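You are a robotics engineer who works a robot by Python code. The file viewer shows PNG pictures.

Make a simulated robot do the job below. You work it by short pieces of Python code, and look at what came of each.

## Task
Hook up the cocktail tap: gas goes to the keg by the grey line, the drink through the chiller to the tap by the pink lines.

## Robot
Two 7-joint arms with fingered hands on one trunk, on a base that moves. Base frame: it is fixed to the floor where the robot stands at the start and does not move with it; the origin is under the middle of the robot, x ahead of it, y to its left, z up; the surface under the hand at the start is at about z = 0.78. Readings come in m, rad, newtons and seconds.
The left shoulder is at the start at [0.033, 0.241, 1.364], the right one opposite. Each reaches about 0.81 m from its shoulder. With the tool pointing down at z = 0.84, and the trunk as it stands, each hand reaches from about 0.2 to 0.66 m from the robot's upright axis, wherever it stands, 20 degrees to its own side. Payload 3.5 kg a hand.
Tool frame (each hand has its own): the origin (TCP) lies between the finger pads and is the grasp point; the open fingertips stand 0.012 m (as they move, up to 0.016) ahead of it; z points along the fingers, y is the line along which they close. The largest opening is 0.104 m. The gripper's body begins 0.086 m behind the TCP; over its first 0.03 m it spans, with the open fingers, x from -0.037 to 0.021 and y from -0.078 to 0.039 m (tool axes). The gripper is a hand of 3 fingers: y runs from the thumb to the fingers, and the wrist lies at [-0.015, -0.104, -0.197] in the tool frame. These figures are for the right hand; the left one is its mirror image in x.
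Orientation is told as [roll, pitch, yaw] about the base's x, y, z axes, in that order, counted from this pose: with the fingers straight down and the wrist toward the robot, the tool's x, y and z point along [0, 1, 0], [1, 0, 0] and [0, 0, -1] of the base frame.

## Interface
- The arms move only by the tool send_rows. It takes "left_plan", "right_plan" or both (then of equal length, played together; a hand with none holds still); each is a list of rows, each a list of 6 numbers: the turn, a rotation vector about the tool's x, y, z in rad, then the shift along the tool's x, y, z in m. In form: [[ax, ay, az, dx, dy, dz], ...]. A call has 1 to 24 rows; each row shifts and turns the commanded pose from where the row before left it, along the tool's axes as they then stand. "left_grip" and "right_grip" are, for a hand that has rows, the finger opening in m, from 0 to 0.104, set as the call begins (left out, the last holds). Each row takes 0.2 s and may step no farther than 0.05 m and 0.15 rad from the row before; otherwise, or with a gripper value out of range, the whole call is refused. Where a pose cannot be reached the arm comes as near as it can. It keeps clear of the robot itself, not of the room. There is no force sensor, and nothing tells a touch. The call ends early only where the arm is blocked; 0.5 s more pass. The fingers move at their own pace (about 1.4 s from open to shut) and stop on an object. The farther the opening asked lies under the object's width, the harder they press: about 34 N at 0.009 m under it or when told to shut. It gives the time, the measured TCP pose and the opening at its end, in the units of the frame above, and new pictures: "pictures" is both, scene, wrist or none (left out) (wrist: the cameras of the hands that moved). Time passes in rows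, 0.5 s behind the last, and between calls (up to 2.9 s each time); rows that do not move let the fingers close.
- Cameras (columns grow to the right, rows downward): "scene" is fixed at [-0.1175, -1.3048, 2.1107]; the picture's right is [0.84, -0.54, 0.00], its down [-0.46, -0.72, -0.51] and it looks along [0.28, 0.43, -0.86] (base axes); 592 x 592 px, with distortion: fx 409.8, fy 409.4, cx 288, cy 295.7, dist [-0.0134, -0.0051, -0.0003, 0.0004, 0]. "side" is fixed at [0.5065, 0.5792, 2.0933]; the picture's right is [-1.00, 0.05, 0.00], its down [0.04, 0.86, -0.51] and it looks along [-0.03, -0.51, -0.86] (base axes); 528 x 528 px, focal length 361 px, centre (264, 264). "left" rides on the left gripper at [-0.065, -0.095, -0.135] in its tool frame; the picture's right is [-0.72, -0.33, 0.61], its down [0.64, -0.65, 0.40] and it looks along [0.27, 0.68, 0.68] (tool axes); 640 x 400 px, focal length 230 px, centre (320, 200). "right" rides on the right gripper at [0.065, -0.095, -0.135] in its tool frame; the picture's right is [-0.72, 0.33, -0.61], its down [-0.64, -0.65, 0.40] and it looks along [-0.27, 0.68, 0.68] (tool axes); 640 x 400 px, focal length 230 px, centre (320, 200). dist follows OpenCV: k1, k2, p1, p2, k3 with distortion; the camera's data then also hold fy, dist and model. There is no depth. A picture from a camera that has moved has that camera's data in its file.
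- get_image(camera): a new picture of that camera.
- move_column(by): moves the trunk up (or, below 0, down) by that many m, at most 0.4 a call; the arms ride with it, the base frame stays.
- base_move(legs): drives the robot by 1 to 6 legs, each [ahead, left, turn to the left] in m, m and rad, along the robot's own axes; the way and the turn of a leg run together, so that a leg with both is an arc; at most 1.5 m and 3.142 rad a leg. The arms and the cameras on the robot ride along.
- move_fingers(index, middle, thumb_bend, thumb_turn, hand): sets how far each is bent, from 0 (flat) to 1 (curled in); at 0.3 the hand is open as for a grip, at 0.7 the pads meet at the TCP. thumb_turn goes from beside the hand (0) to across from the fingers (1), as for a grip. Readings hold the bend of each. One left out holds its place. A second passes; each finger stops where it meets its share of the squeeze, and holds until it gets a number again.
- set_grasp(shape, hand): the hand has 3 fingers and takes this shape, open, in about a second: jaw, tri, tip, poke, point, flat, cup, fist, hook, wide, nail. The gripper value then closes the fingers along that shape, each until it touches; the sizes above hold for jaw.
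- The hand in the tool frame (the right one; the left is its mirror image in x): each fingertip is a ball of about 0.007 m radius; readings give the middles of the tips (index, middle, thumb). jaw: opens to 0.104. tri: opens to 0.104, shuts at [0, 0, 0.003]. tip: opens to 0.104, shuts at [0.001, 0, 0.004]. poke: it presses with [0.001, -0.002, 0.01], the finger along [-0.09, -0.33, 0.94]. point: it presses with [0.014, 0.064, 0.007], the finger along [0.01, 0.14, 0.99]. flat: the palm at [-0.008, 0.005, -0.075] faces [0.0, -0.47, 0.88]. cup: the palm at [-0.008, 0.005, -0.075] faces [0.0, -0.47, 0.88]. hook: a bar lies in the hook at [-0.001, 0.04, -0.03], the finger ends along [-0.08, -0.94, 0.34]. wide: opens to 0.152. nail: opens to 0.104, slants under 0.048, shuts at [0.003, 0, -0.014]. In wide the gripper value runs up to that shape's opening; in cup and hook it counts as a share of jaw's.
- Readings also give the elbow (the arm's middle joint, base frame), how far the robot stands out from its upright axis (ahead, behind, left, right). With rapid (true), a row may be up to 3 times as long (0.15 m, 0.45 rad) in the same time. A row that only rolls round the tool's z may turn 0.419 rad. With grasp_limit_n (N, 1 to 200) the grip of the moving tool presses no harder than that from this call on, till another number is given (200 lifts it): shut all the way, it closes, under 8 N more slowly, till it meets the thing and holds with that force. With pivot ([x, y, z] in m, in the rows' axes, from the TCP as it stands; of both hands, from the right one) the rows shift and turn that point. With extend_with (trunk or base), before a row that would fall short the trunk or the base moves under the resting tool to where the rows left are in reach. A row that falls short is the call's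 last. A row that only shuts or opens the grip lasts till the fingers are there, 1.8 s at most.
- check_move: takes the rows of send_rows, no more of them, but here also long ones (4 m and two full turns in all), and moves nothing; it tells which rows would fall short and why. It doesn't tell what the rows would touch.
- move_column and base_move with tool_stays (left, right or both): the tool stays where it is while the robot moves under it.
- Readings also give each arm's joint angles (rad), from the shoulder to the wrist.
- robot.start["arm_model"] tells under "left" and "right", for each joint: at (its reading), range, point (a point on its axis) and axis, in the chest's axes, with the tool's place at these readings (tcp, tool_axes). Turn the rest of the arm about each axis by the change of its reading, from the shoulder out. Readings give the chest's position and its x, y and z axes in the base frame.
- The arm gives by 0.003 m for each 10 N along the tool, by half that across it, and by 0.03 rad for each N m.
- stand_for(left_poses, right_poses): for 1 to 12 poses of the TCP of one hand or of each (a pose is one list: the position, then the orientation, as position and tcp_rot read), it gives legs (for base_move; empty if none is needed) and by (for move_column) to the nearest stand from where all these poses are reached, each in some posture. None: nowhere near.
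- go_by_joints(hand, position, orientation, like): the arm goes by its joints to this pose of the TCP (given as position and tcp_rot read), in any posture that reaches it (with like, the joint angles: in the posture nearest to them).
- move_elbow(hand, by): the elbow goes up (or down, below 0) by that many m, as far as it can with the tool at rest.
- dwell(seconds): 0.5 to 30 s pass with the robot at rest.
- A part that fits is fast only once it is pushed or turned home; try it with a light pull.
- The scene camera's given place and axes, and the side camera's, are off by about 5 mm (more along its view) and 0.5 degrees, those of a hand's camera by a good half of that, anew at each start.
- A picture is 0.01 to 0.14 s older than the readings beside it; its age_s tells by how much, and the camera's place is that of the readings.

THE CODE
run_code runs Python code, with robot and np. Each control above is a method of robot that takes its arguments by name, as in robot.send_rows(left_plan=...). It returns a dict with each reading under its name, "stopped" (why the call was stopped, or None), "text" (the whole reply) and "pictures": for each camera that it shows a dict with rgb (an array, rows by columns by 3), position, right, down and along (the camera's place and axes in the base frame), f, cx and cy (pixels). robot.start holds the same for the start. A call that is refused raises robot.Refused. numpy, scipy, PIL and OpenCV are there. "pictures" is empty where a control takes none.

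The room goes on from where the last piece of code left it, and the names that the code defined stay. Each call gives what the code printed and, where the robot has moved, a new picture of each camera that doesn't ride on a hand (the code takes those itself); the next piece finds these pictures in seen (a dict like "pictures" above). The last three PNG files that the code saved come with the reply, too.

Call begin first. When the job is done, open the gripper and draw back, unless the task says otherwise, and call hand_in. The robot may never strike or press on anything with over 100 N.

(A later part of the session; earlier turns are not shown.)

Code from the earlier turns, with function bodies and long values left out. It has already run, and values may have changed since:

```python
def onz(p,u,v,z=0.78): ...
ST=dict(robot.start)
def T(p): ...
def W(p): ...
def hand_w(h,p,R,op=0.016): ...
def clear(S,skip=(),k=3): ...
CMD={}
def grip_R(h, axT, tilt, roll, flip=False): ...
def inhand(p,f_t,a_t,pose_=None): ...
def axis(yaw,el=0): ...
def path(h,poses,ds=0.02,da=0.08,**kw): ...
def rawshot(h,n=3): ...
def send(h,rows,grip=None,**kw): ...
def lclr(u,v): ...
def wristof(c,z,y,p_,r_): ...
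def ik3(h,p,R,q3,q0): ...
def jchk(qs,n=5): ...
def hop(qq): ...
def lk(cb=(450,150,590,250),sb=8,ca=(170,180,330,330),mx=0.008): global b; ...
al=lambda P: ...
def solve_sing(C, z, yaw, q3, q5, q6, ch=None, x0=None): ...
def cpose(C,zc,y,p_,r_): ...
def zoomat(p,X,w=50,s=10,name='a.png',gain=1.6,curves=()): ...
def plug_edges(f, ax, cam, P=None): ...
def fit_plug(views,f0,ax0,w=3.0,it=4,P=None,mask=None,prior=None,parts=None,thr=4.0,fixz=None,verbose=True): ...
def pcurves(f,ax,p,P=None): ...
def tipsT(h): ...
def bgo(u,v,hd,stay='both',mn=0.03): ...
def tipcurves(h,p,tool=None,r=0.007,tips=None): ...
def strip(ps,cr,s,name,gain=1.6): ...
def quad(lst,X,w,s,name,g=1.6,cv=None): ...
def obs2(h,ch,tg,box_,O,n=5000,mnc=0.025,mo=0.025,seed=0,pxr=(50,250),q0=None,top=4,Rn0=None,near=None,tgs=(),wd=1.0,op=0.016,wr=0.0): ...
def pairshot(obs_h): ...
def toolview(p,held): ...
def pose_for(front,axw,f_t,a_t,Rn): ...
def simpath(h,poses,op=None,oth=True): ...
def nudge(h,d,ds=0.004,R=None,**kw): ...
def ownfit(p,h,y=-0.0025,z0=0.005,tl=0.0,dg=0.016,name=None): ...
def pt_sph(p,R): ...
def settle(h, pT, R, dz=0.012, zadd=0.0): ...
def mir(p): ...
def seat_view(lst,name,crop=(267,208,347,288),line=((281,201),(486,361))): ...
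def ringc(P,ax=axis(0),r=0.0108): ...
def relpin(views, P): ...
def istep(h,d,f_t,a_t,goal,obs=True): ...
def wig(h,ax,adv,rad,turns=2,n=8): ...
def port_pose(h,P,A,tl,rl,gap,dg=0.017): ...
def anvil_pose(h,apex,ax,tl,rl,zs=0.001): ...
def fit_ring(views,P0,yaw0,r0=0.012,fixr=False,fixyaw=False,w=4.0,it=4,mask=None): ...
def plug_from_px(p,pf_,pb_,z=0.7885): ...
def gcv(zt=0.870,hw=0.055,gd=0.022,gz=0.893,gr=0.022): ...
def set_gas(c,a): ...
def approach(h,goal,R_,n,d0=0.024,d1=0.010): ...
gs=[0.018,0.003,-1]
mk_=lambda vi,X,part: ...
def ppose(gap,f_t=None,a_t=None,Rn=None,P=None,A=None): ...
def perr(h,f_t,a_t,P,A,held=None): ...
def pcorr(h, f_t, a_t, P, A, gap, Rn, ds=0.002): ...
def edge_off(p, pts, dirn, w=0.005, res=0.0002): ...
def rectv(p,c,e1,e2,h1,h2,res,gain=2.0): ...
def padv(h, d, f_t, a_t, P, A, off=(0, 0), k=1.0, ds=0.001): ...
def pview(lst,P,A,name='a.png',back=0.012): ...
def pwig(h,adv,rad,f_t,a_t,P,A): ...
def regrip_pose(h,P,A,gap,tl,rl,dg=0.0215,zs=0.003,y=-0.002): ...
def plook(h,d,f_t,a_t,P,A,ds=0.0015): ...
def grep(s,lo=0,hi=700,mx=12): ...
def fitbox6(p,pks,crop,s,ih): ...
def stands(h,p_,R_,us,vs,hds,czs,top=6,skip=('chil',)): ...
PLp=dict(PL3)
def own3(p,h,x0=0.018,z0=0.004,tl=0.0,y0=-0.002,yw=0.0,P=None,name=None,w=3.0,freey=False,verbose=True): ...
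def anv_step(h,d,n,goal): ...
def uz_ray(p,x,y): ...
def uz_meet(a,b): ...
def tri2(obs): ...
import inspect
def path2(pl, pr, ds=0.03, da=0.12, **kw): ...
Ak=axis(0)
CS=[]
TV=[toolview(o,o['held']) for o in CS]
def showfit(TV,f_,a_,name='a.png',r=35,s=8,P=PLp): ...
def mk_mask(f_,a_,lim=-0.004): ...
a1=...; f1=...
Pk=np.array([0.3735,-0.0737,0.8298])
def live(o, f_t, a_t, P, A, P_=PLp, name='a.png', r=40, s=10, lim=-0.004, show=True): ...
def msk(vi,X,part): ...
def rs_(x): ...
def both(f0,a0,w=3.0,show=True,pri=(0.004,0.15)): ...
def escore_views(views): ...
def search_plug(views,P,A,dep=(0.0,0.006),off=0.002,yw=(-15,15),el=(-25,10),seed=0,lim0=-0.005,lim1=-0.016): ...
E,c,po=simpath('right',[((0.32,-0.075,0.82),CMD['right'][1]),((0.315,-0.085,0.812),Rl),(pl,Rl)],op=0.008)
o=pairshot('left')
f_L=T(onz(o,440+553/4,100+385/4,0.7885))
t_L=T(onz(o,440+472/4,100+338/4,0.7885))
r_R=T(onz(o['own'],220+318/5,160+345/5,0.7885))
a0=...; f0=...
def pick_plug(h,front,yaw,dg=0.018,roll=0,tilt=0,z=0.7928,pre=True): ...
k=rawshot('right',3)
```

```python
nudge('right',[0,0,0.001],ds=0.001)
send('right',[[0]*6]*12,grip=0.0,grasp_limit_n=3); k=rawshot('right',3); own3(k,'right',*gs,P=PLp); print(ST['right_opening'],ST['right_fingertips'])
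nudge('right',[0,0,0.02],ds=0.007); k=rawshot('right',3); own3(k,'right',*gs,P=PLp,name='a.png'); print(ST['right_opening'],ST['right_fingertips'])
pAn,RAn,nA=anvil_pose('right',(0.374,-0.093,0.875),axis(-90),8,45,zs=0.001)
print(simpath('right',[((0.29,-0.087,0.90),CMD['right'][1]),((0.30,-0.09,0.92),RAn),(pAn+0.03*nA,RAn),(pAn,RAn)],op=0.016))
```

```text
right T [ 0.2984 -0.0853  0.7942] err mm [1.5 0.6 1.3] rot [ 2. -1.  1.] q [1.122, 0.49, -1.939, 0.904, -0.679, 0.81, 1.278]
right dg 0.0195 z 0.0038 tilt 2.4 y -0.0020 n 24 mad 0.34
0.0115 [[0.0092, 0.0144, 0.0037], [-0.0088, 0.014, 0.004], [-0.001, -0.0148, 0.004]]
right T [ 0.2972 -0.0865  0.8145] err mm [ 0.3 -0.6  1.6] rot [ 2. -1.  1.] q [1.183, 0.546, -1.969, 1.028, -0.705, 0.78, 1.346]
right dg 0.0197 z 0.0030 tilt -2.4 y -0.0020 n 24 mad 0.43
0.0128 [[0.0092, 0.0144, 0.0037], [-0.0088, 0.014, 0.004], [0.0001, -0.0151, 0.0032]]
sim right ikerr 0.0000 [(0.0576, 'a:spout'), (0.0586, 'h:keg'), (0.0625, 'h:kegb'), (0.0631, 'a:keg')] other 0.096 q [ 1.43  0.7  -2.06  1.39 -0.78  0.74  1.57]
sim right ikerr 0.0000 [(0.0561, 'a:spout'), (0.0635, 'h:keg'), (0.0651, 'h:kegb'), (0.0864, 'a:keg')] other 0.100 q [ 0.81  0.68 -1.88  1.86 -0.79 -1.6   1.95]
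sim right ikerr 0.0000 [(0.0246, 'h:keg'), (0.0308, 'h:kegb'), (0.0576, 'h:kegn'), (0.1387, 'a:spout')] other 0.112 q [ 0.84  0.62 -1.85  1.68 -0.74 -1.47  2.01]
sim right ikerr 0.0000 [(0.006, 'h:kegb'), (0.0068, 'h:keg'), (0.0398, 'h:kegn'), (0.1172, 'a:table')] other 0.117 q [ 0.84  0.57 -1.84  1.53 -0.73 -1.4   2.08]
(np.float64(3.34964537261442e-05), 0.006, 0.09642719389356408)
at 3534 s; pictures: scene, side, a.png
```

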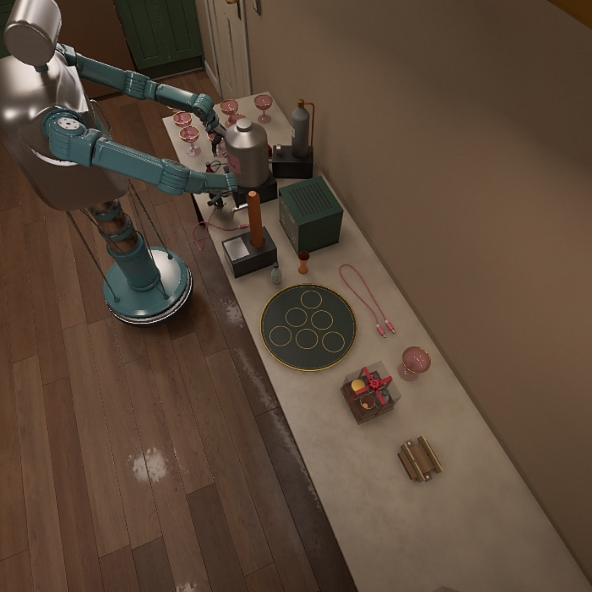

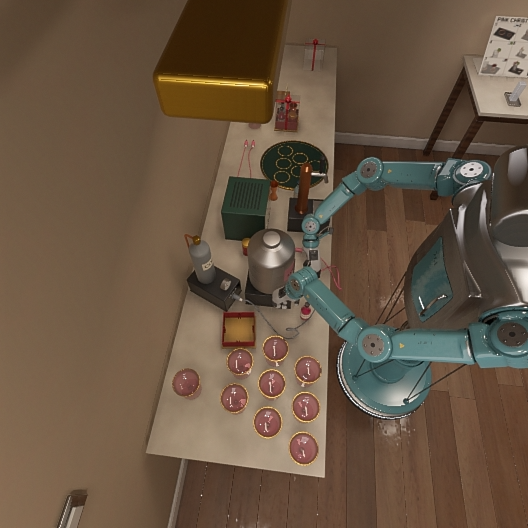

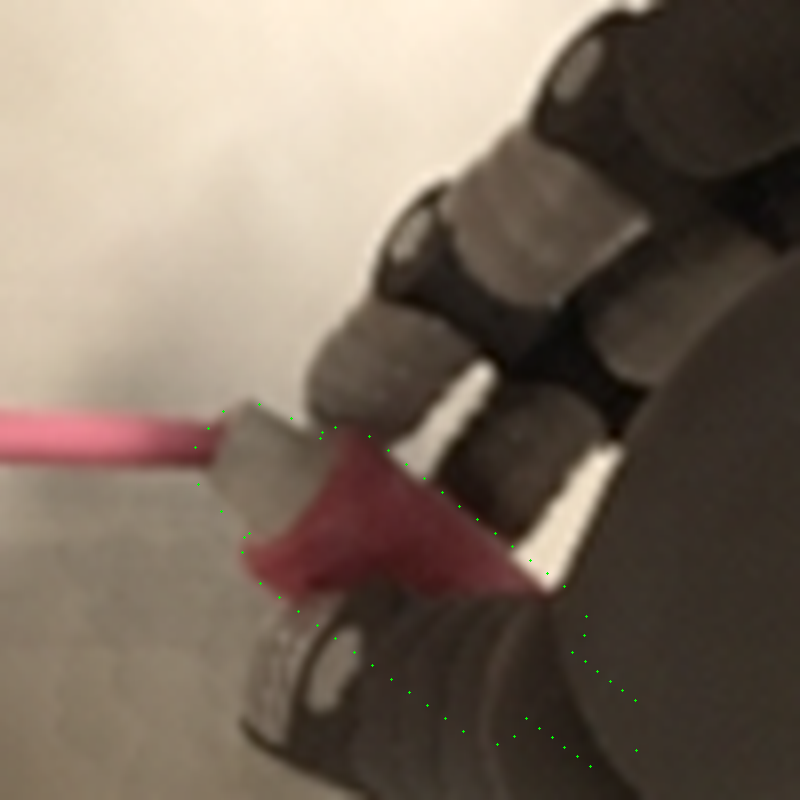

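```python
path('right',[((0.29,-0.087,0.90),CMD['right'][1]),((0.30,-0.09,0.92),RAn)],ds=0.03,da=0.14)
k=rawshot('right',3); own3(k,'right',*gs,P=PLp)
approach('right',pAn,RAn,nA,d0=0.03,d1=0.010)
KS=[]
for d in (0.003,0.002,0.0015):
    anv_step('right',d,nA,pAn)
k=KS[-1]; own3(k,'right',*gs,P=PLp,name='a.png')
```

```text
right T [ 0.2998 -0.0907  0.921 ] err mm [-0.2 -0.7  1. ] rot [-2.  0. -1.] q [0.827, 0.675, -1.901, 1.868, -0.777, -1.616, 1.957]
right dg 0.0193 z 0.0030 tilt -2.2 y -0.0020 n 24 mad 0.21
right T [ 0.3618 -0.0929  0.8965] err mm [ 2.8 -0.   3. ] rot [-4. -2.  1.] q [0.864, 0.599, -1.864, 1.611, -0.721, -1.442, 2.049]
right T [ 0.3612 -0.0923  0.8903] err mm [ 1.2 -0.3  1.1] rot [-8. -3.  3.] q [0.857, 0.59, -1.862, 1.592, -0.724, -1.435, 2.058]
 off mm [-7.2 -0.4  7. ] along n 10.1
right T [ 0.3619 -0.0942  0.8885] err mm [-0.2 -2.2  1.4] rot [4. 3. 3.] q [0.855, 0.59, -1.857, 1.583, -0.723, -1.422, 2.072]
right dg 0.0191 z 0.0030 tilt -1.9 y -0.0020 n 25 mad 0.14
  along n 7.1 side [-1.3 -1.7 -1.3] lag -0.1 0.0129 [[0.0092, 0.0144, 0.0037], [-0.0088, 0.014, 0.004], [0.0001, -0.0151, 0.0032]]
right T [ 0.3649 -0.0933  0.8877] err mm [ 1.4 -1.3  2. ] rot [4. 3. 5.] q [0.853, 0.586, -1.855, 1.573, -0.723, -1.417, 2.073]
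right dg 0.0191 z 0.0030 tilt -2.4 y -0.0020 n 24 mad 0.22
  along n 6.1 side [-0.4  0.3 -0.4] lag 0.8 0.0129 [[0.0092, 0.0144, 0.0037], [-0.0088, 0.014, 0.004], [0.0001, -0.0151, 0.0032]]
right T [ 0.3647 -0.0933  0.887 ] err mm [ 0.2 -1.3  2.4] rot [4. 6. 2.] q [0.852, 0.585, -1.855, 1.567, -0.724, -1.412, 2.077]
right dg 0.0194 z 0.0025 tilt 0.8 y -0.0020 n 24 mad 0.20
  along n 4.4 side [-0.3 -1.2 -0.3] lag 0.7 0.0132 [[0.0092, 0.0144, 0.0037], [-0.0088, 0.014, 0.004], [0.0001, -0.0151, 0.0032]]
right dg 0.0194 z 0.0025 tilt 0.8 y -0.0020 n 24 mad 0.20
at 3544 s; pictures: scene, side, a.png
```

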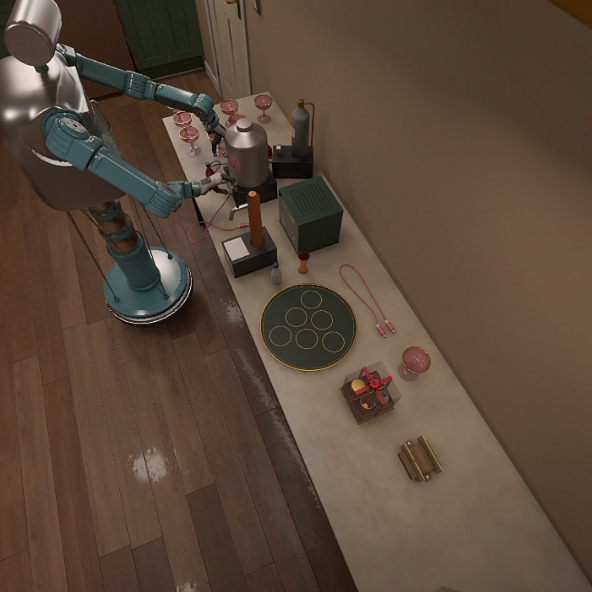

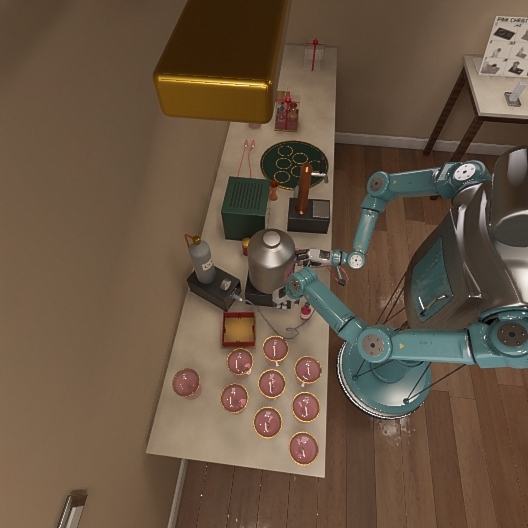

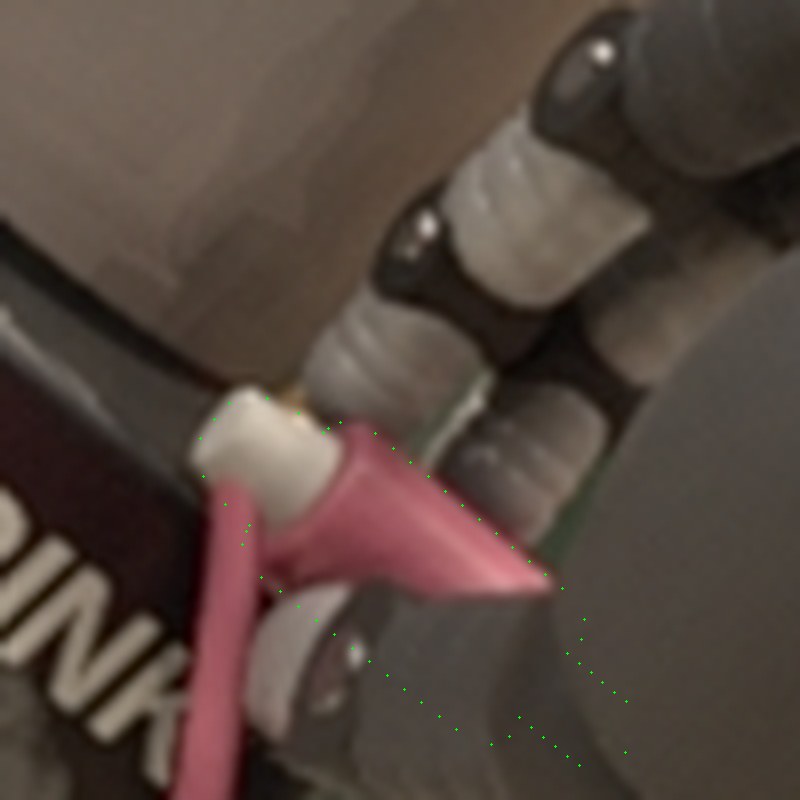

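```python
for i in range(5):
    anv_step('right',0.001,nA,pAn)
    if gs[1]<0.0011: break
k=KS[-1]; own3(k,'right',*gs,P=PLp,name='a.png')
```

```text
right T [ 0.3658 -0.0935  0.8866] err mm [ 0.5 -1.4  2.7] rot [4. 2. 4.] q [0.852, 0.581, -1.854, 1.559, -0.724, -1.41, 2.08]
right dg 0.0195 z 0.0017 tilt 4.3 y -0.0020 n 24 mad 0.17
  along n 3.7 side [-0.8 -2.3 -0.8] lag 1.0 0.0133 [[0.0092, 0.0144, 0.0037], [-0.0088, 0.014, 0.004], [-0.0007, -0.0145, 0.003]]
right T [ 0.3668 -0.0943  0.8849] err mm [ 0.8 -2.3  1.7] rot [4. 2. 5.] q [0.85, 0.579, -1.854, 1.553, -0.724, -1.407, 2.082]
right dg 0.0197 z 0.0010 tilt 6.0 y -0.0020 n 24 mad 0.13
  along n 2.8 side [-0.9 -1.1 -0.9] lag 1.0 0.0136 [[0.0092, 0.0144, 0.0037], [-0.0088, 0.014, 0.004], [-0.0007, -0.0145, 0.003]]
right dg 0.0197 z 0.0010 tilt 6.0 y -0.0020 n 24 mad 0.16
at 3545 s; pictures: scene, side, a.png
```

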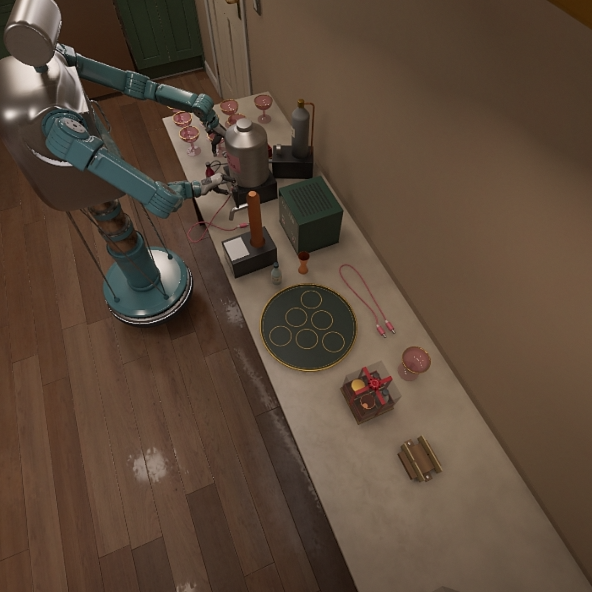

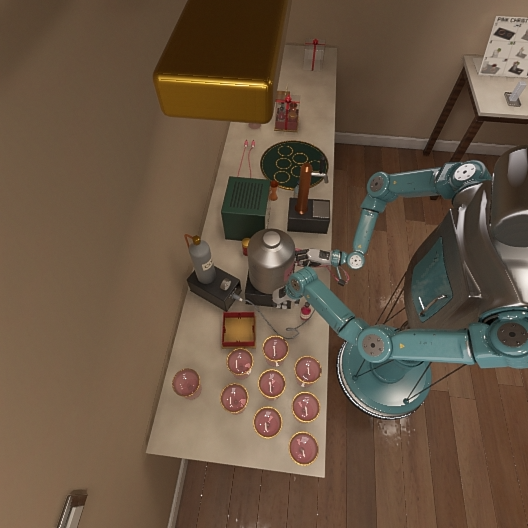

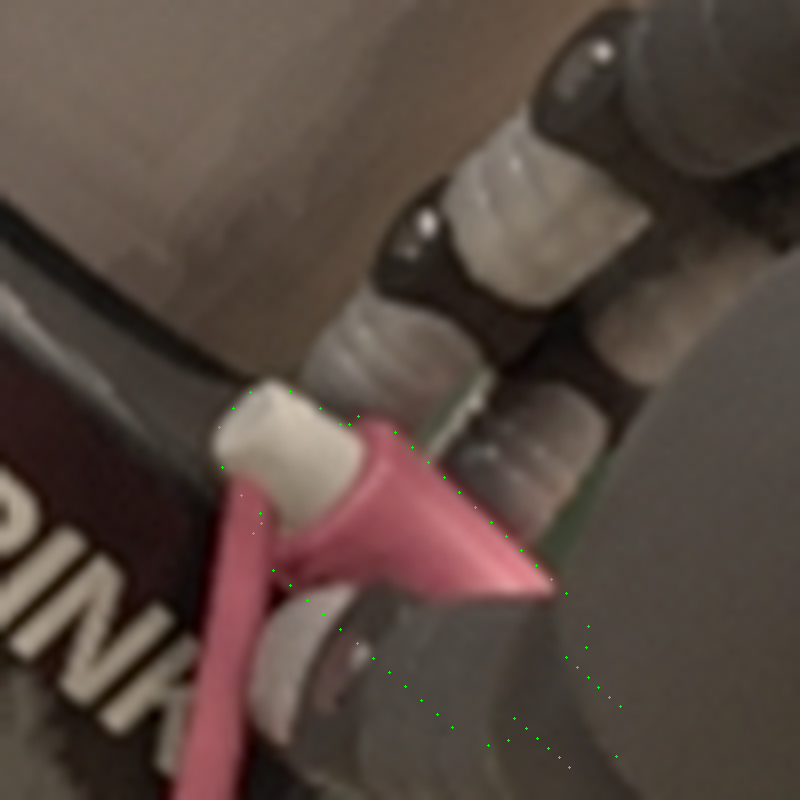

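```python
anv_step('right',0.0006,nA,pAn)
send('right',[[0]*6]*2,grip=0.0,grasp_limit_n=5)
path('right',[(pAn+0.018*nA,RAn)],ds=0.006)
k=rawshot('right',3); fP,aP=own3(k,'right',*gs,P=PLp); print(ST['right_opening'],ST['right_fingertips'])
p_,R_=pose_for(np.array([0.335,-0.06,0.88]),Ak,fP,aP,grip_R('right',Ak,7,45))
E,c,po=simpath('right',[((0.30,-0.085,0.92),RAn),((0.30,-0.065,0.90),R_),(p_,R_)],op=0.014); assert E<0.002 and c>0.012 and po>0.02
path('right',[((0.30,-0.085,0.92),RAn),((0.30,-0.065,0.90),R_)],ds=0.03,da=0.14)
CS=[]
for rl in (45,-5,15):
    p_,R_=pose_for(np.array([0.335,-0.06,0.88]),Ak,fP,aP,grip_R('right',Ak,7,rl))
    E,c,po=simpath('right',[(p_,R_)],op=0.014); assert E<0.002 and c>0.012 and po>0.02
    path('right',[(p_,R_)],ds=0.03,da=0.14); o=pairshot('left'); CS.append(o); own3(o['own'],'right',*gs,P=PLp)
fP,aP=own3(CS[-1]['own'],'right',*gs,P=PLp); print(fP,aP,fP+0.0148*aP)
TV=[toolview(o,o['held']) for o in CS]
f1,a1=fit_plug(TV,fP,aP,P=PLp,mask=mk_mask(fP,aP),prior=(0.005,0.2)); print(f1,a1,f1+0.0148*a1)
showfit(TV,f1,a1,r=40)
```

```text
right T [ 0.3669 -0.0943  0.8849] err mm [ 0.5 -2.3  2.1] rot [4. 4. 4.] q [0.85, 0.579, -1.854, 1.553, -0.724, -1.407, 2.082]
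right dg 0.0198 z 0.0009 tilt 5.6 y -0.0020 n 24 mad 0.17
  along n 2.8 side [-0.8 -1.1 -0.8] lag 1.6 0.0136 [[0.0092, 0.0144, 0.0037], [-0.0088, 0.014, 0.004], [-0.0007, -0.0145, 0.003]]
right T [ 0.3567 -0.0945  0.8979] err mm [ 0.5 -1.6  1.6] rot [-6.  2.  1.] q [0.853, 0.613, -1.85, 1.635, -0.728, -1.445, 2.033]
right dg 0.0205 z 0.0016 tilt 5.3 y -0.0020 n 22 mad 0.16
0.0139 [[0.0077, 0.0138, 0.0044], [-0.0081, 0.0136, 0.0044], [-0.0002, -0.015, 0.0032]]
sim right ikerr 0.0000 [(0.0408, 'h:keg'), (0.0448, 'h:kegb'), (0.0738, 'h:kegn'), (0.1406, 'a:spout')] other 0.112 q [ 0.81  0.67 -1.88  1.87 -0.78 -1.62  1.94]
sim right ikerr 0.0784 [(0.057, 'h:tapb'), (0.0577, 'h:tower'), (0.0607, 'h:keg'), (0.0629, 'h:kegb')] other 0.119 q [ 1.35  0.68 -2.56  1.42 -2.08 -1.02  3.  ]
sim right ikerr 0.0835 [(0.0435, 'h:kegb'), (0.0447, 'h:tapb'), (0.0472, 'h:keg'), (0.0728, 'a:tapb')] other 0.133 q [ 1.32  0.63 -2.56  1.34 -2.04 -1.04  3.  ]
Traceback (most recent call last):
  File "code751", line 6, in <module>
    E,c,po=simpath('right',[((0.30,-0.085,0.92),RAn),((0.30,-0.065,0.90),R_),(p_,R_)],op=0.014); assert E<0.002 and c>0.012 and po>0.02
                                                                                                        ^^^^^^^^^^^^^^^^^^^^^^^^^^^^^^^
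AssertionError
at 3547 s; pictures: scene, side
```

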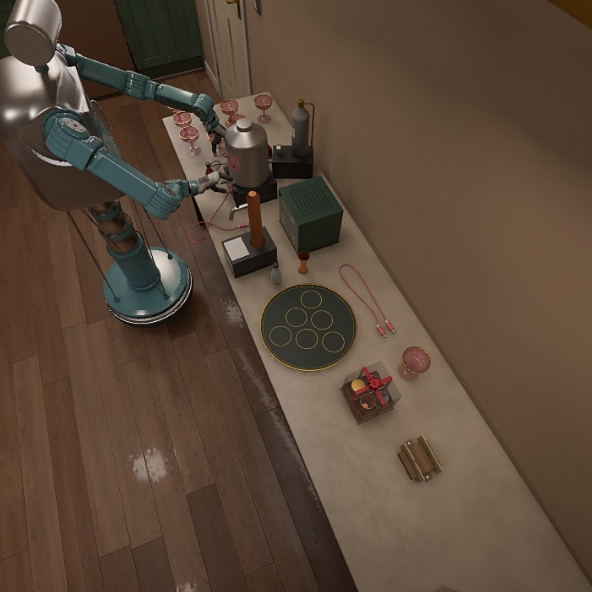

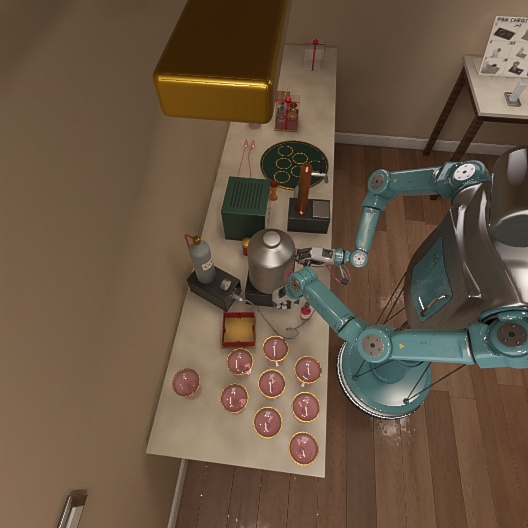

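```python
RW=grip_R('right',Ak,7,5)
E,c,po=simpath('right',[((0.30,-0.085,0.92),RAn),((0.295,-0.075,0.91),RW)],op=0.014); assert E<0.002 and c>0.012 and po>0.02
path('right',[((0.30,-0.085,0.92),RAn),((0.295,-0.075,0.91),RW)],ds=0.03,da=0.14)
CS=[]
for rl in (-3,45,15):
    p_,R_=pose_for(np.array([0.335,-0.06,0.88]),Ak,fP,aP,grip_R('right',Ak,7,rl))
    E,c,po=simpath('right',[(p_,R_)],op=0.014); assert E<0.002 and c>0.012 and po>0.02
    path('right',[(p_,R_)],ds=0.03,da=0.14); o=pairshot('left'); CS.append(o); own3(o['own'],'right',*gs,P=PLp)
fP,aP=own3(CS[-1]['own'],'right',*gs,P=PLp); print(fP,aP,fP+0.0148*aP)
TV=[toolview(o,o['held']) for o in CS]
f1,a1=fit_plug(TV,fP,aP,P=PLp,mask=mk_mask(fP,aP),prior=(0.005,0.2),w=4); print(f1,a1,f1+0.0148*a1)
showfit(TV,f1,a1,r=40)
```

```text
sim right ikerr 0.0000 [(0.0408, 'h:keg'), (0.0448, 'h:kegb'), (0.0738, 'h:kegn'), (0.1406, 'a:spout')] other 0.112 q [ 0.81  0.67 -1.88  1.87 -0.78 -1.62  1.94]
sim right ikerr 0.0000 [(0.0595, 'a:spout'), (0.06, 'h:keg'), (0.0663, 'h:kegb'), (0.0895, 'a:keg')] other 0.089 q [ 1.45  0.82 -2.09  1.58 -0.77  0.44  1.63]
right T [ 0.2961 -0.0767  0.9116] err mm [ 1.1 -1.7  1.6] rot [-6.  5. -1.] q [1.438, 0.817, -2.068, 1.576, -0.803, 0.459, 1.656]
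sim right ikerr 0.0000 [(0.0383, 'h:keg'), (0.041, 'h:kegb'), (0.0477, 'a:keg'), (0.0583, 'h:plugB')] other 0.083 q [ 1.47  0.61 -2.19  1.42 -0.85  0.44  1.81]
right T [ 0.315  -0.0591  0.8835] err mm [ 0.7 -1.1  2. ] rot [1. 2. 3.] q [1.475, 0.609, -2.183, 1.421, -0.853, 0.45, 1.806]
204 left [0.3446 0.0407 1.0712]
right dg 0.0197 z 0.0019 tilt 6.0 y -0.0020 n 25 mad 0.14
sim right ikerr 0.0001 [(0.0398, 'h:keg'), (0.0411, 'h:kegb'), (0.0414, 'a:tapb'), (0.0447, 'h:tapb')] other 0.092 q [ 0.84  0.52 -1.41  0.6  -0.18  1.33  0.82]
right T [ 0.3147 -0.0616  0.8832] err mm [ 0.4 -1.9  0.6] rot [4. 3. 3.] q [0.833, 0.52, -1.386, 0.599, -0.204, 1.342, 0.834]
205 left [0.3446 0.0406 1.0713]
right dg 0.0195 z 0.0020 tilt 8.0 y -0.0020 n 25 mad 0.23
sim right ikerr 0.0001 [(0.0416, 'h:kegb'), (0.0433, 'h:keg'), (0.0454, 'a:spout'), (0.0623, 'a:tower')] other 0.102 q [ 1.13  0.74 -1.75  1.27 -0.59  0.66  1.32]
right T [ 0.315  -0.0585  0.8841] err mm [0.7 0.  2. ] rot [-1.  4. -1.] q [1.131, 0.747, -1.738, 1.276, -0.6, 0.67, 1.332]
206 left [0.3446 0.0406 1.0713]
right dg 0.0195 z 0.0021 tilt 8.5 y -0.0020 n 25 mad 0.17
right dg 0.0195 z 0.0021 tilt 8.5 y -0.0020 n 25 mad 0.17
[-0.0193 -0.002   0.005 ] [-0.989   0.      0.1478] [-0.0339 -0.002   0.0071]
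plug front [-0.0199 -0.0004  0.0062] yaw -177.1 el 10.6 n 59 mad 0.23
[-0.0199 -0.0004  0.0062] [-0.9816 -0.0501  0.1843] [-0.0344 -0.0012  0.0089]
at 3556 s; pictures: scene, side, a.png
```

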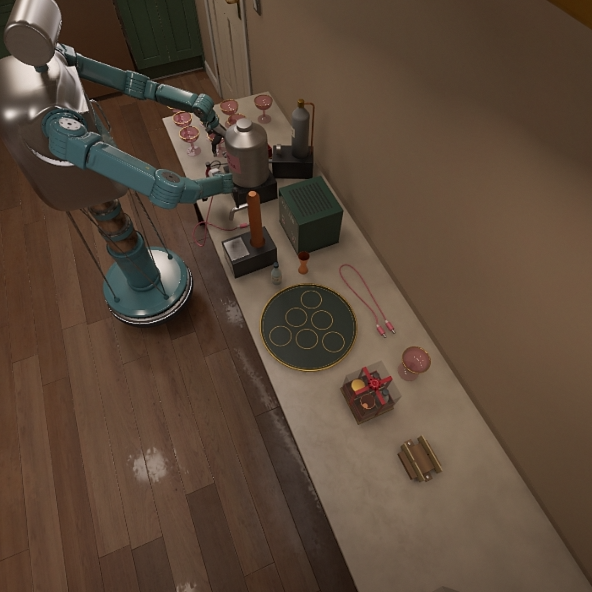

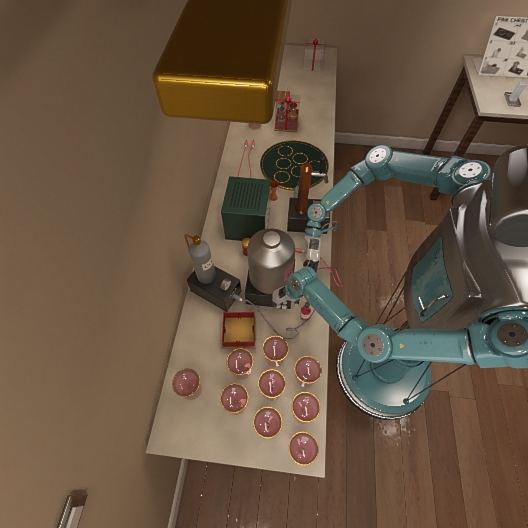

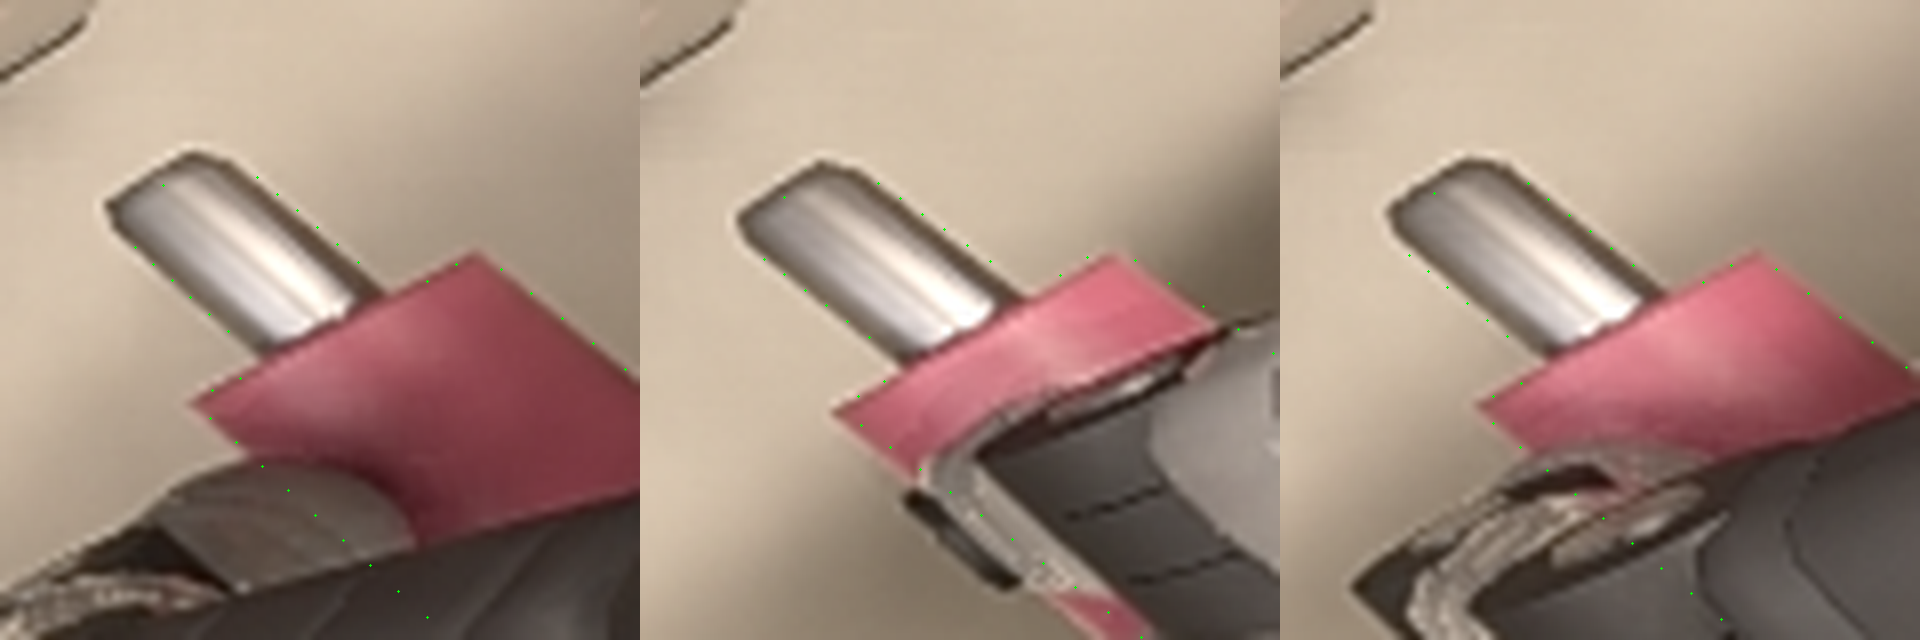

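```python
aP=np.array([-0.985,-0.03,0.172]); aP/=np.linalg.norm(aP); fP=np.array([-0.0344,-0.0012,0.0088])-0.0148*aP
RnK=grip_R('right',Ak,10,12)
def upd_tip(o,f_t,a_t,P,A,show=True,k=1.0):
    f2,a2=live(o,f_t,a_t,P,A,show=show); f,a=inhand(o,f_t,a_t,o['held']); v=P-T(o['position']); e1=np.cross(v,A); e1/=np.linalg.norm(e1)
    d=(f2+0.0148*a2)-(f+0.0148*a); d=(d@e1)*e1+(d@A)*A
    return f_t+k*o['held'][1].T@W(d)
p_,R_=pose_for(Pk-0.024*Ak,Ak,fP,aP,RnK)
E,c,po=simpath('right',[(p_,R_)],op=0.014); assert E<0.002 and c>0.012 and po>0.02
path('right',[(p_+[-0.004,0,0.01],R_),(p_,R_)],ds=0.02); perr('right',fP,aP,Pk,Ak)
pcorr('right',fP,aP,Pk,Ak,0.019,RnK,ds=0.003)
HS=[pairshot('left')]; perr('right',fP,aP,Pk,Ak,HS[-1]['held']); own3(HS[-1]['own'],'right',*gs,P=PLp)
fP=upd_tip(HS[-1],fP,aP,Pk,Ak); print(fP)
```

```text
sim right ikerr 0.0000 [(0.0266, 'h:kegb'), (0.0348, 'h:keg'), (0.0381, 'h:table'), (0.0571, 'h:plugB')] other 0.122 q [ 1.02  0.66 -1.68  1.07 -0.6   0.68  1.14]
right T [ 0.3304 -0.076   0.834 ] err mm [ 1.5 -1.9  1.5] rot [-3.  2. -2.] q [1.023, 0.661, -1.681, 1.075, -0.602, 0.675, 1.148]
  tip: along -7.7 left -1.4 up 0.7 | yaw -0.1 el -0.1
right T [ 0.3341 -0.074   0.8336] err mm [ 1.7 -1.2  1.8] rot [-6.  3. -4.] q [1.025, 0.649, -1.677, 1.058, -0.6, 0.682, 1.147]
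  tip: along -4.3 left 0.5 up 0.9 | yaw -0.1 el -0.0
207 left [0.3447 0.0406 1.0713]
  tip: along -4.4 left -0.0 up 0.8 | yaw -0.2 el -0.0
right dg 0.0196 z 0.0021 tilt 9.7 y -0.0020 n 24 mad 0.16
  seen: along -4.9 across -0.0 (model -0.4), dir left 0.90 up -0.43, ang -0.2 (model -0.1)
[-0.0193 -0.0005  0.0064]
at 3558 s; pictures: scene, side, a.png
```

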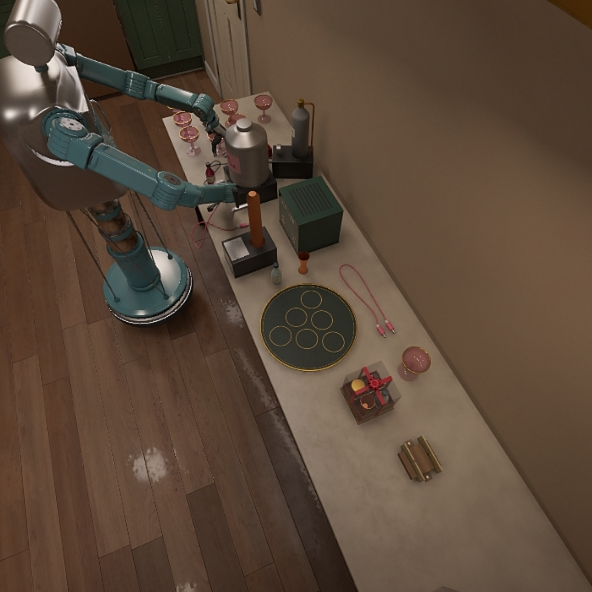

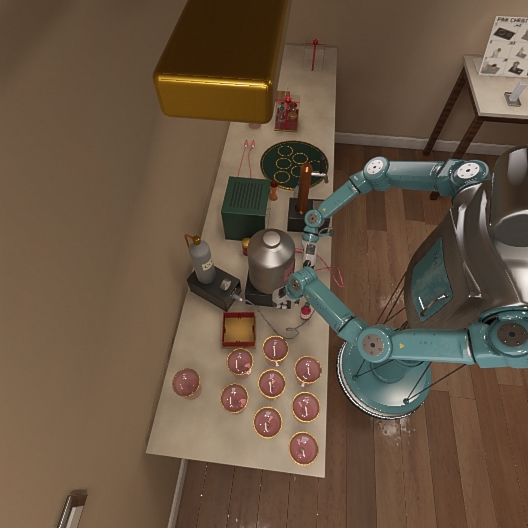

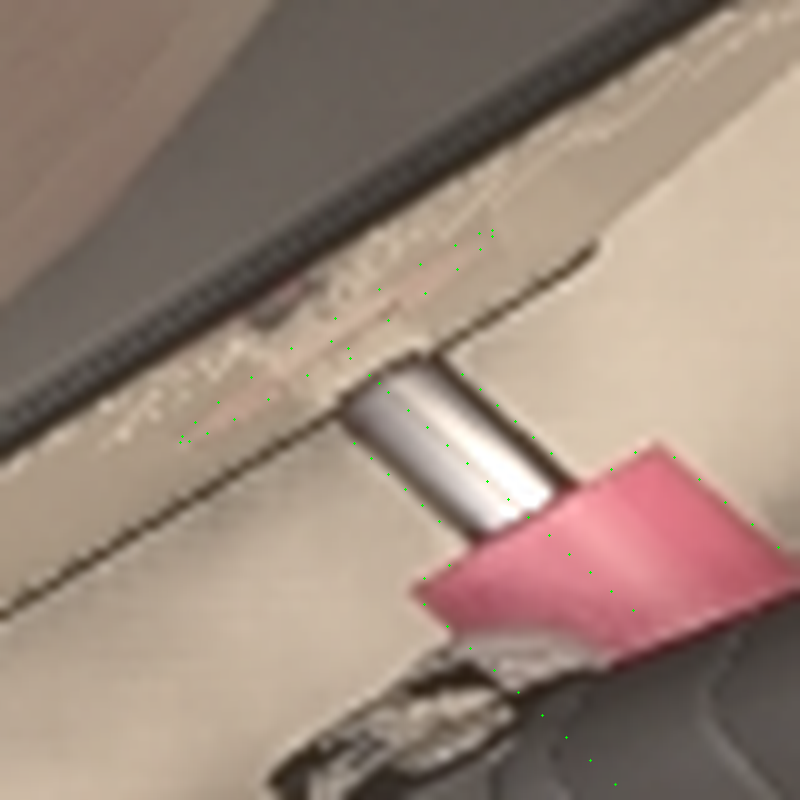

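```python
for d in (0.004,0.0025):
    padv('right',d,fP,aP,Pk,Ak,off=(0,0.0003),k=0.8); live(HS[-1],fP,aP,Pk,Ak); own3(HS[-1]['own'],'right',*gs,P=PLp)
```

```text
right T [ 0.338  -0.0744  0.8306] err mm [ 1.7 -1.4 -0.9] rot [-8.  1. -5.] q [1.025, 0.634, -1.672, 1.025, -0.597, 0.7, 1.141]
208 left [0.3447 0.0406 1.0713]
  tip: along -0.6 left -0.1 up -1.5 | yaw -0.1 el 0.0
  lag along -1.7 0.0135 [[0.0077, 0.0138, 0.0044], [-0.0081, 0.0136, 0.0044], [-0.0002, -0.0142, 0.0037]]
  seen: along -0.5 across 0.5 (model 0.6), dir left 0.90 up -0.43, ang -1.0 (model -0.1)
right dg 0.0197 z 0.0021 tilt 9.6 y -0.0020 n 24 mad 0.20
right T [ 0.3411 -0.0762  0.8332] err mm [ 2.2 -3.3  0.3] rot [-7.  1. -4.] q [1.026, 0.627, -1.67, 1.012, -0.597, 0.709, 1.14]
209 left [0.3445 0.0407 1.0713]
  tip: along 1.9 left -0.9 up -0.2 | yaw -0.1 el -0.0
  lag along -1.6 0.0135 [[0.0077, 0.0138, 0.0044], [-0.0081, 0.0136, 0.0044], [-0.0002, -0.0142, 0.0037]]
  seen: along 1.4 across 0.2 (model -0.7), dir left 0.90 up -0.43, ang 0.0 (model -0.0)
right dg 0.0195 z 0.0021 tilt 9.1 y -0.0020 n 25 mad 0.16
at 3562 s; pictures: scene, side, a.png
```

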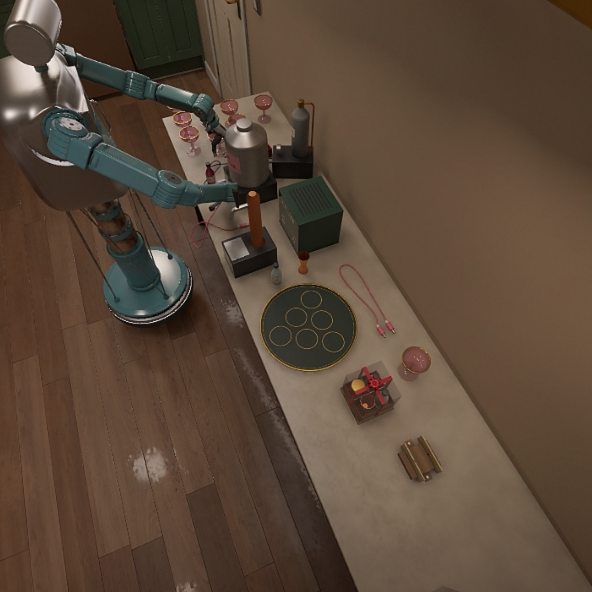

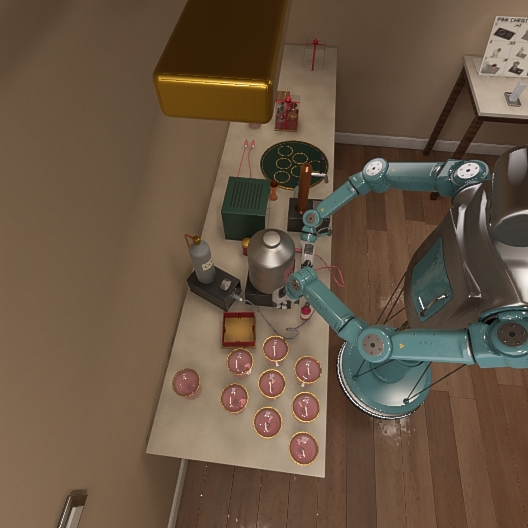

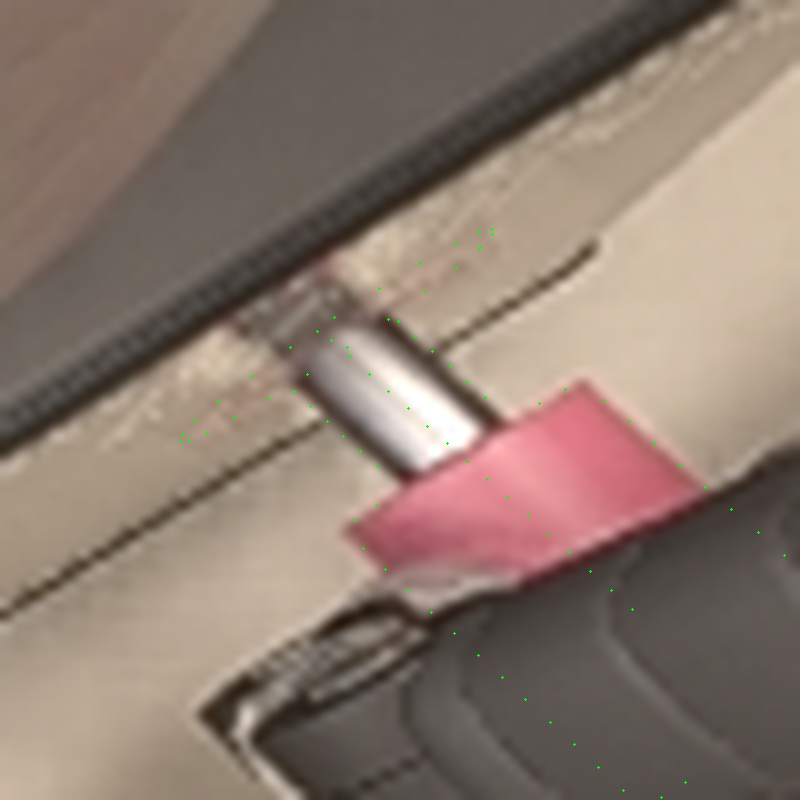

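```python
padv('right',0.0015,fP,aP,Pk,Ak,off=(0,0.0003),k=0.6); live(HS[-1],fP,aP,Pk,Ak,show=False)
send('right',[[0]*6],grip=0.0,grasp_limit_n=10)
pwig('right',0.003,0.0008,fP,aP,Pk,Ak); live(HS[-1],fP,aP,Pk,Ak); own3(HS[-1]['own'],'right',*gs,P=PLp,name='b.png')
```

```text
right T [ 0.3405 -0.074   0.8336] err mm [ 0.1 -1.6  0.4] rot [-5.  1. -4.] q [1.03, 0.625, -1.672, 1.009, -0.597, 0.71, 1.143]
210 left [0.3444 0.0407 1.0713]
  tip: along 2.3 left -0.1 up 1.1 | yaw -0.1 el 0.0
  lag along -0.5 0.0135 [[0.0077, 0.0138, 0.0044], [-0.0081, 0.0136, 0.0044], [-0.0002, -0.0142, 0.0037]]
  seen: along 2.1 across 0.2 (model -0.6), dir left 0.90 up -0.43, ang 0.0 (model -0.1)
right T [ 0.3436 -0.0746  0.834 ] err mm [ 0.3 -2.2  0.8] rot [-5.  1. -4.] q [1.031, 0.62, -1.669, 0.997, -0.595, 0.721, 1.141]
211 left [0.3442 0.0407 1.0715]
  tip: along 4.3 left 0.2 up 1.4 | yaw -0.1 el -0.0
  lag along 0.5 left 1.8 up -0.8 0.0116 [[0.0077, 0.0144, 0.0042], [-0.0074, 0.0131, 0.0045], [-0.0002, -0.0142, 0.0037]]
  seen: along 3.6 across 0.1 (model -0.4), dir left 0.90 up -0.43, ang 0.5 (model -0.0)
right dg 0.0190 z 0.0023 tilt 12.7 y -0.0020 n 25 mad 0.15
at 3568 s; pictures: scene, side, a.png, b.png
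```

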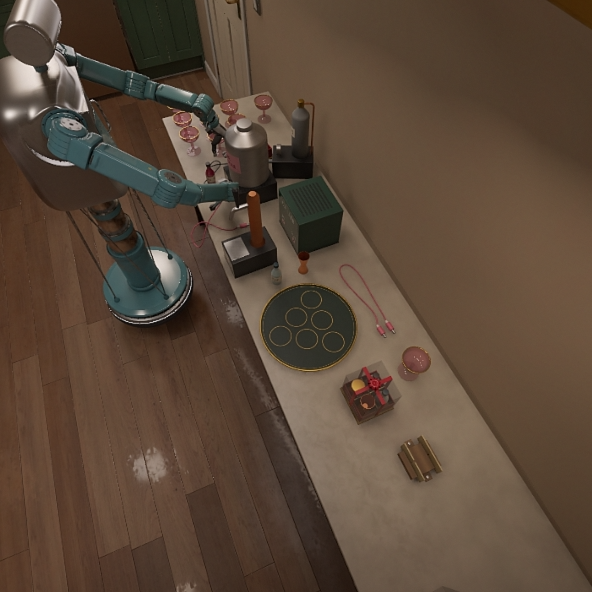

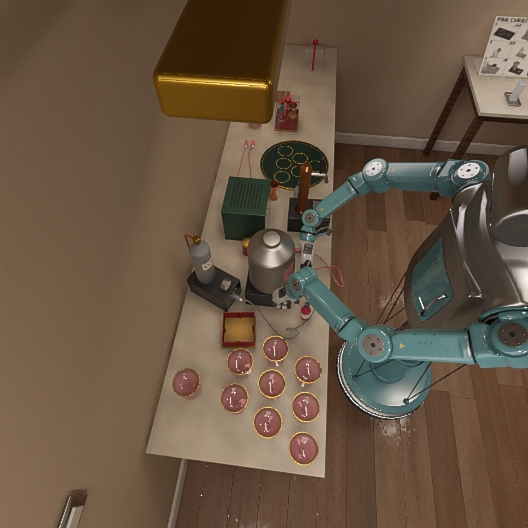

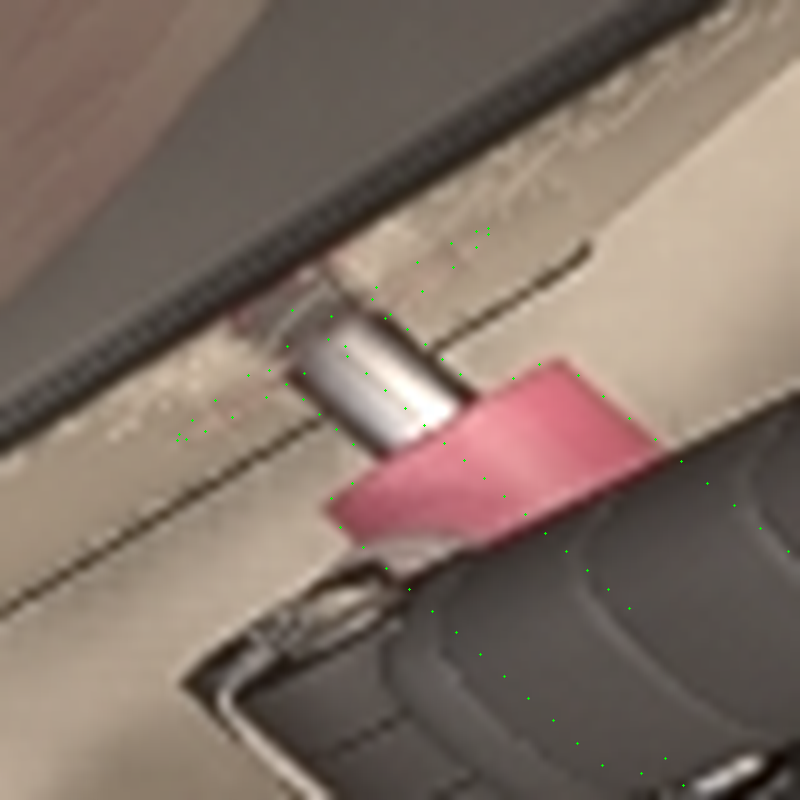

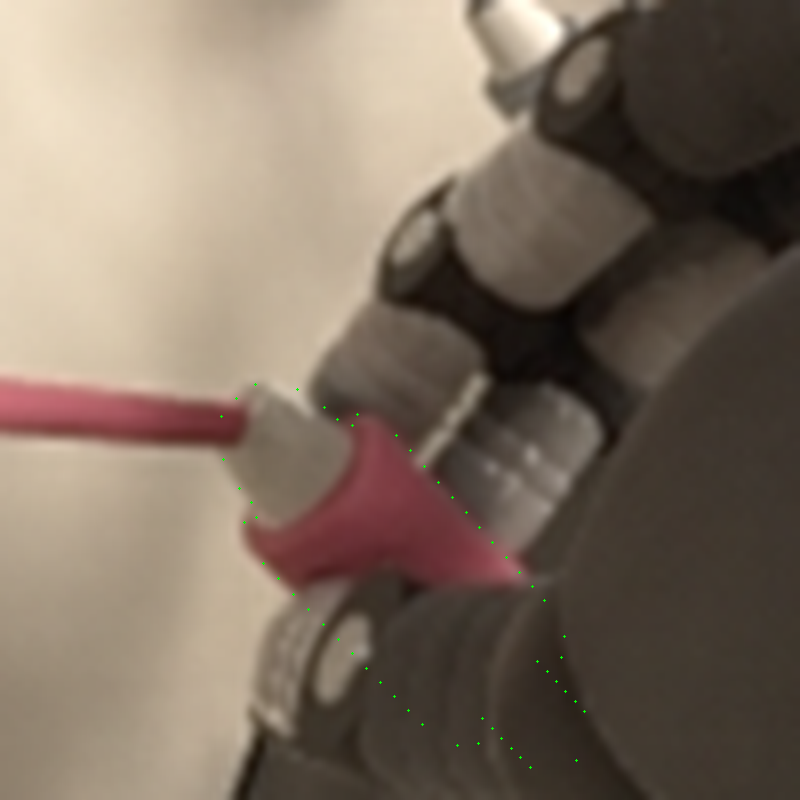

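```python
nudge('right',[0.001,0,-0.0012],ds=0.002,grip=0.0,grasp_limit_n=14)
pwig('right',0.0035,0.001,fP,aP,Pk,Ak); live(HS[-1],fP-0.001*aP,aP,Pk,Ak); own3(HS[-1]['own'],'right',*gs,P=PLp,name='b.png')
```

```text
right T [ 0.3431 -0.0757  0.8337] err mm [-1.2 -3.3  1.7] rot [-7.  4. -1.] q [1.026, 0.613, -1.665, 0.981, -0.592, 0.731, 1.133]
right T [ 0.3475 -0.0743  0.8319] err mm [-0.3 -1.9 -0.1] rot [-7.  4. -1.] q [1.028, 0.597, -1.66, 0.949, -0.59, 0.745, 1.129]
212 left [0.3441 0.0406 1.0716]
  tip: along 8.7 left 0.3 up -0.2 | yaw 0.1 el -0.1
  lag along 0.5 left 1.8 up -0.5 0.012 [[0.0094, 0.0141, 0.0041], [-0.0074, 0.0131, 0.0045], [0.0002, -0.0134, 0.0023]]
  seen: along 8.5 across -0.2 (model 0.4), dir left 0.90 up -0.43, ang -1.3 (model 0.1)
right dg 0.0186 z 0.0015 tilt 9.3 y -0.0020 n 25 mad 0.15
at 3572 s; pictures: scene, side, a.png, b.png
```

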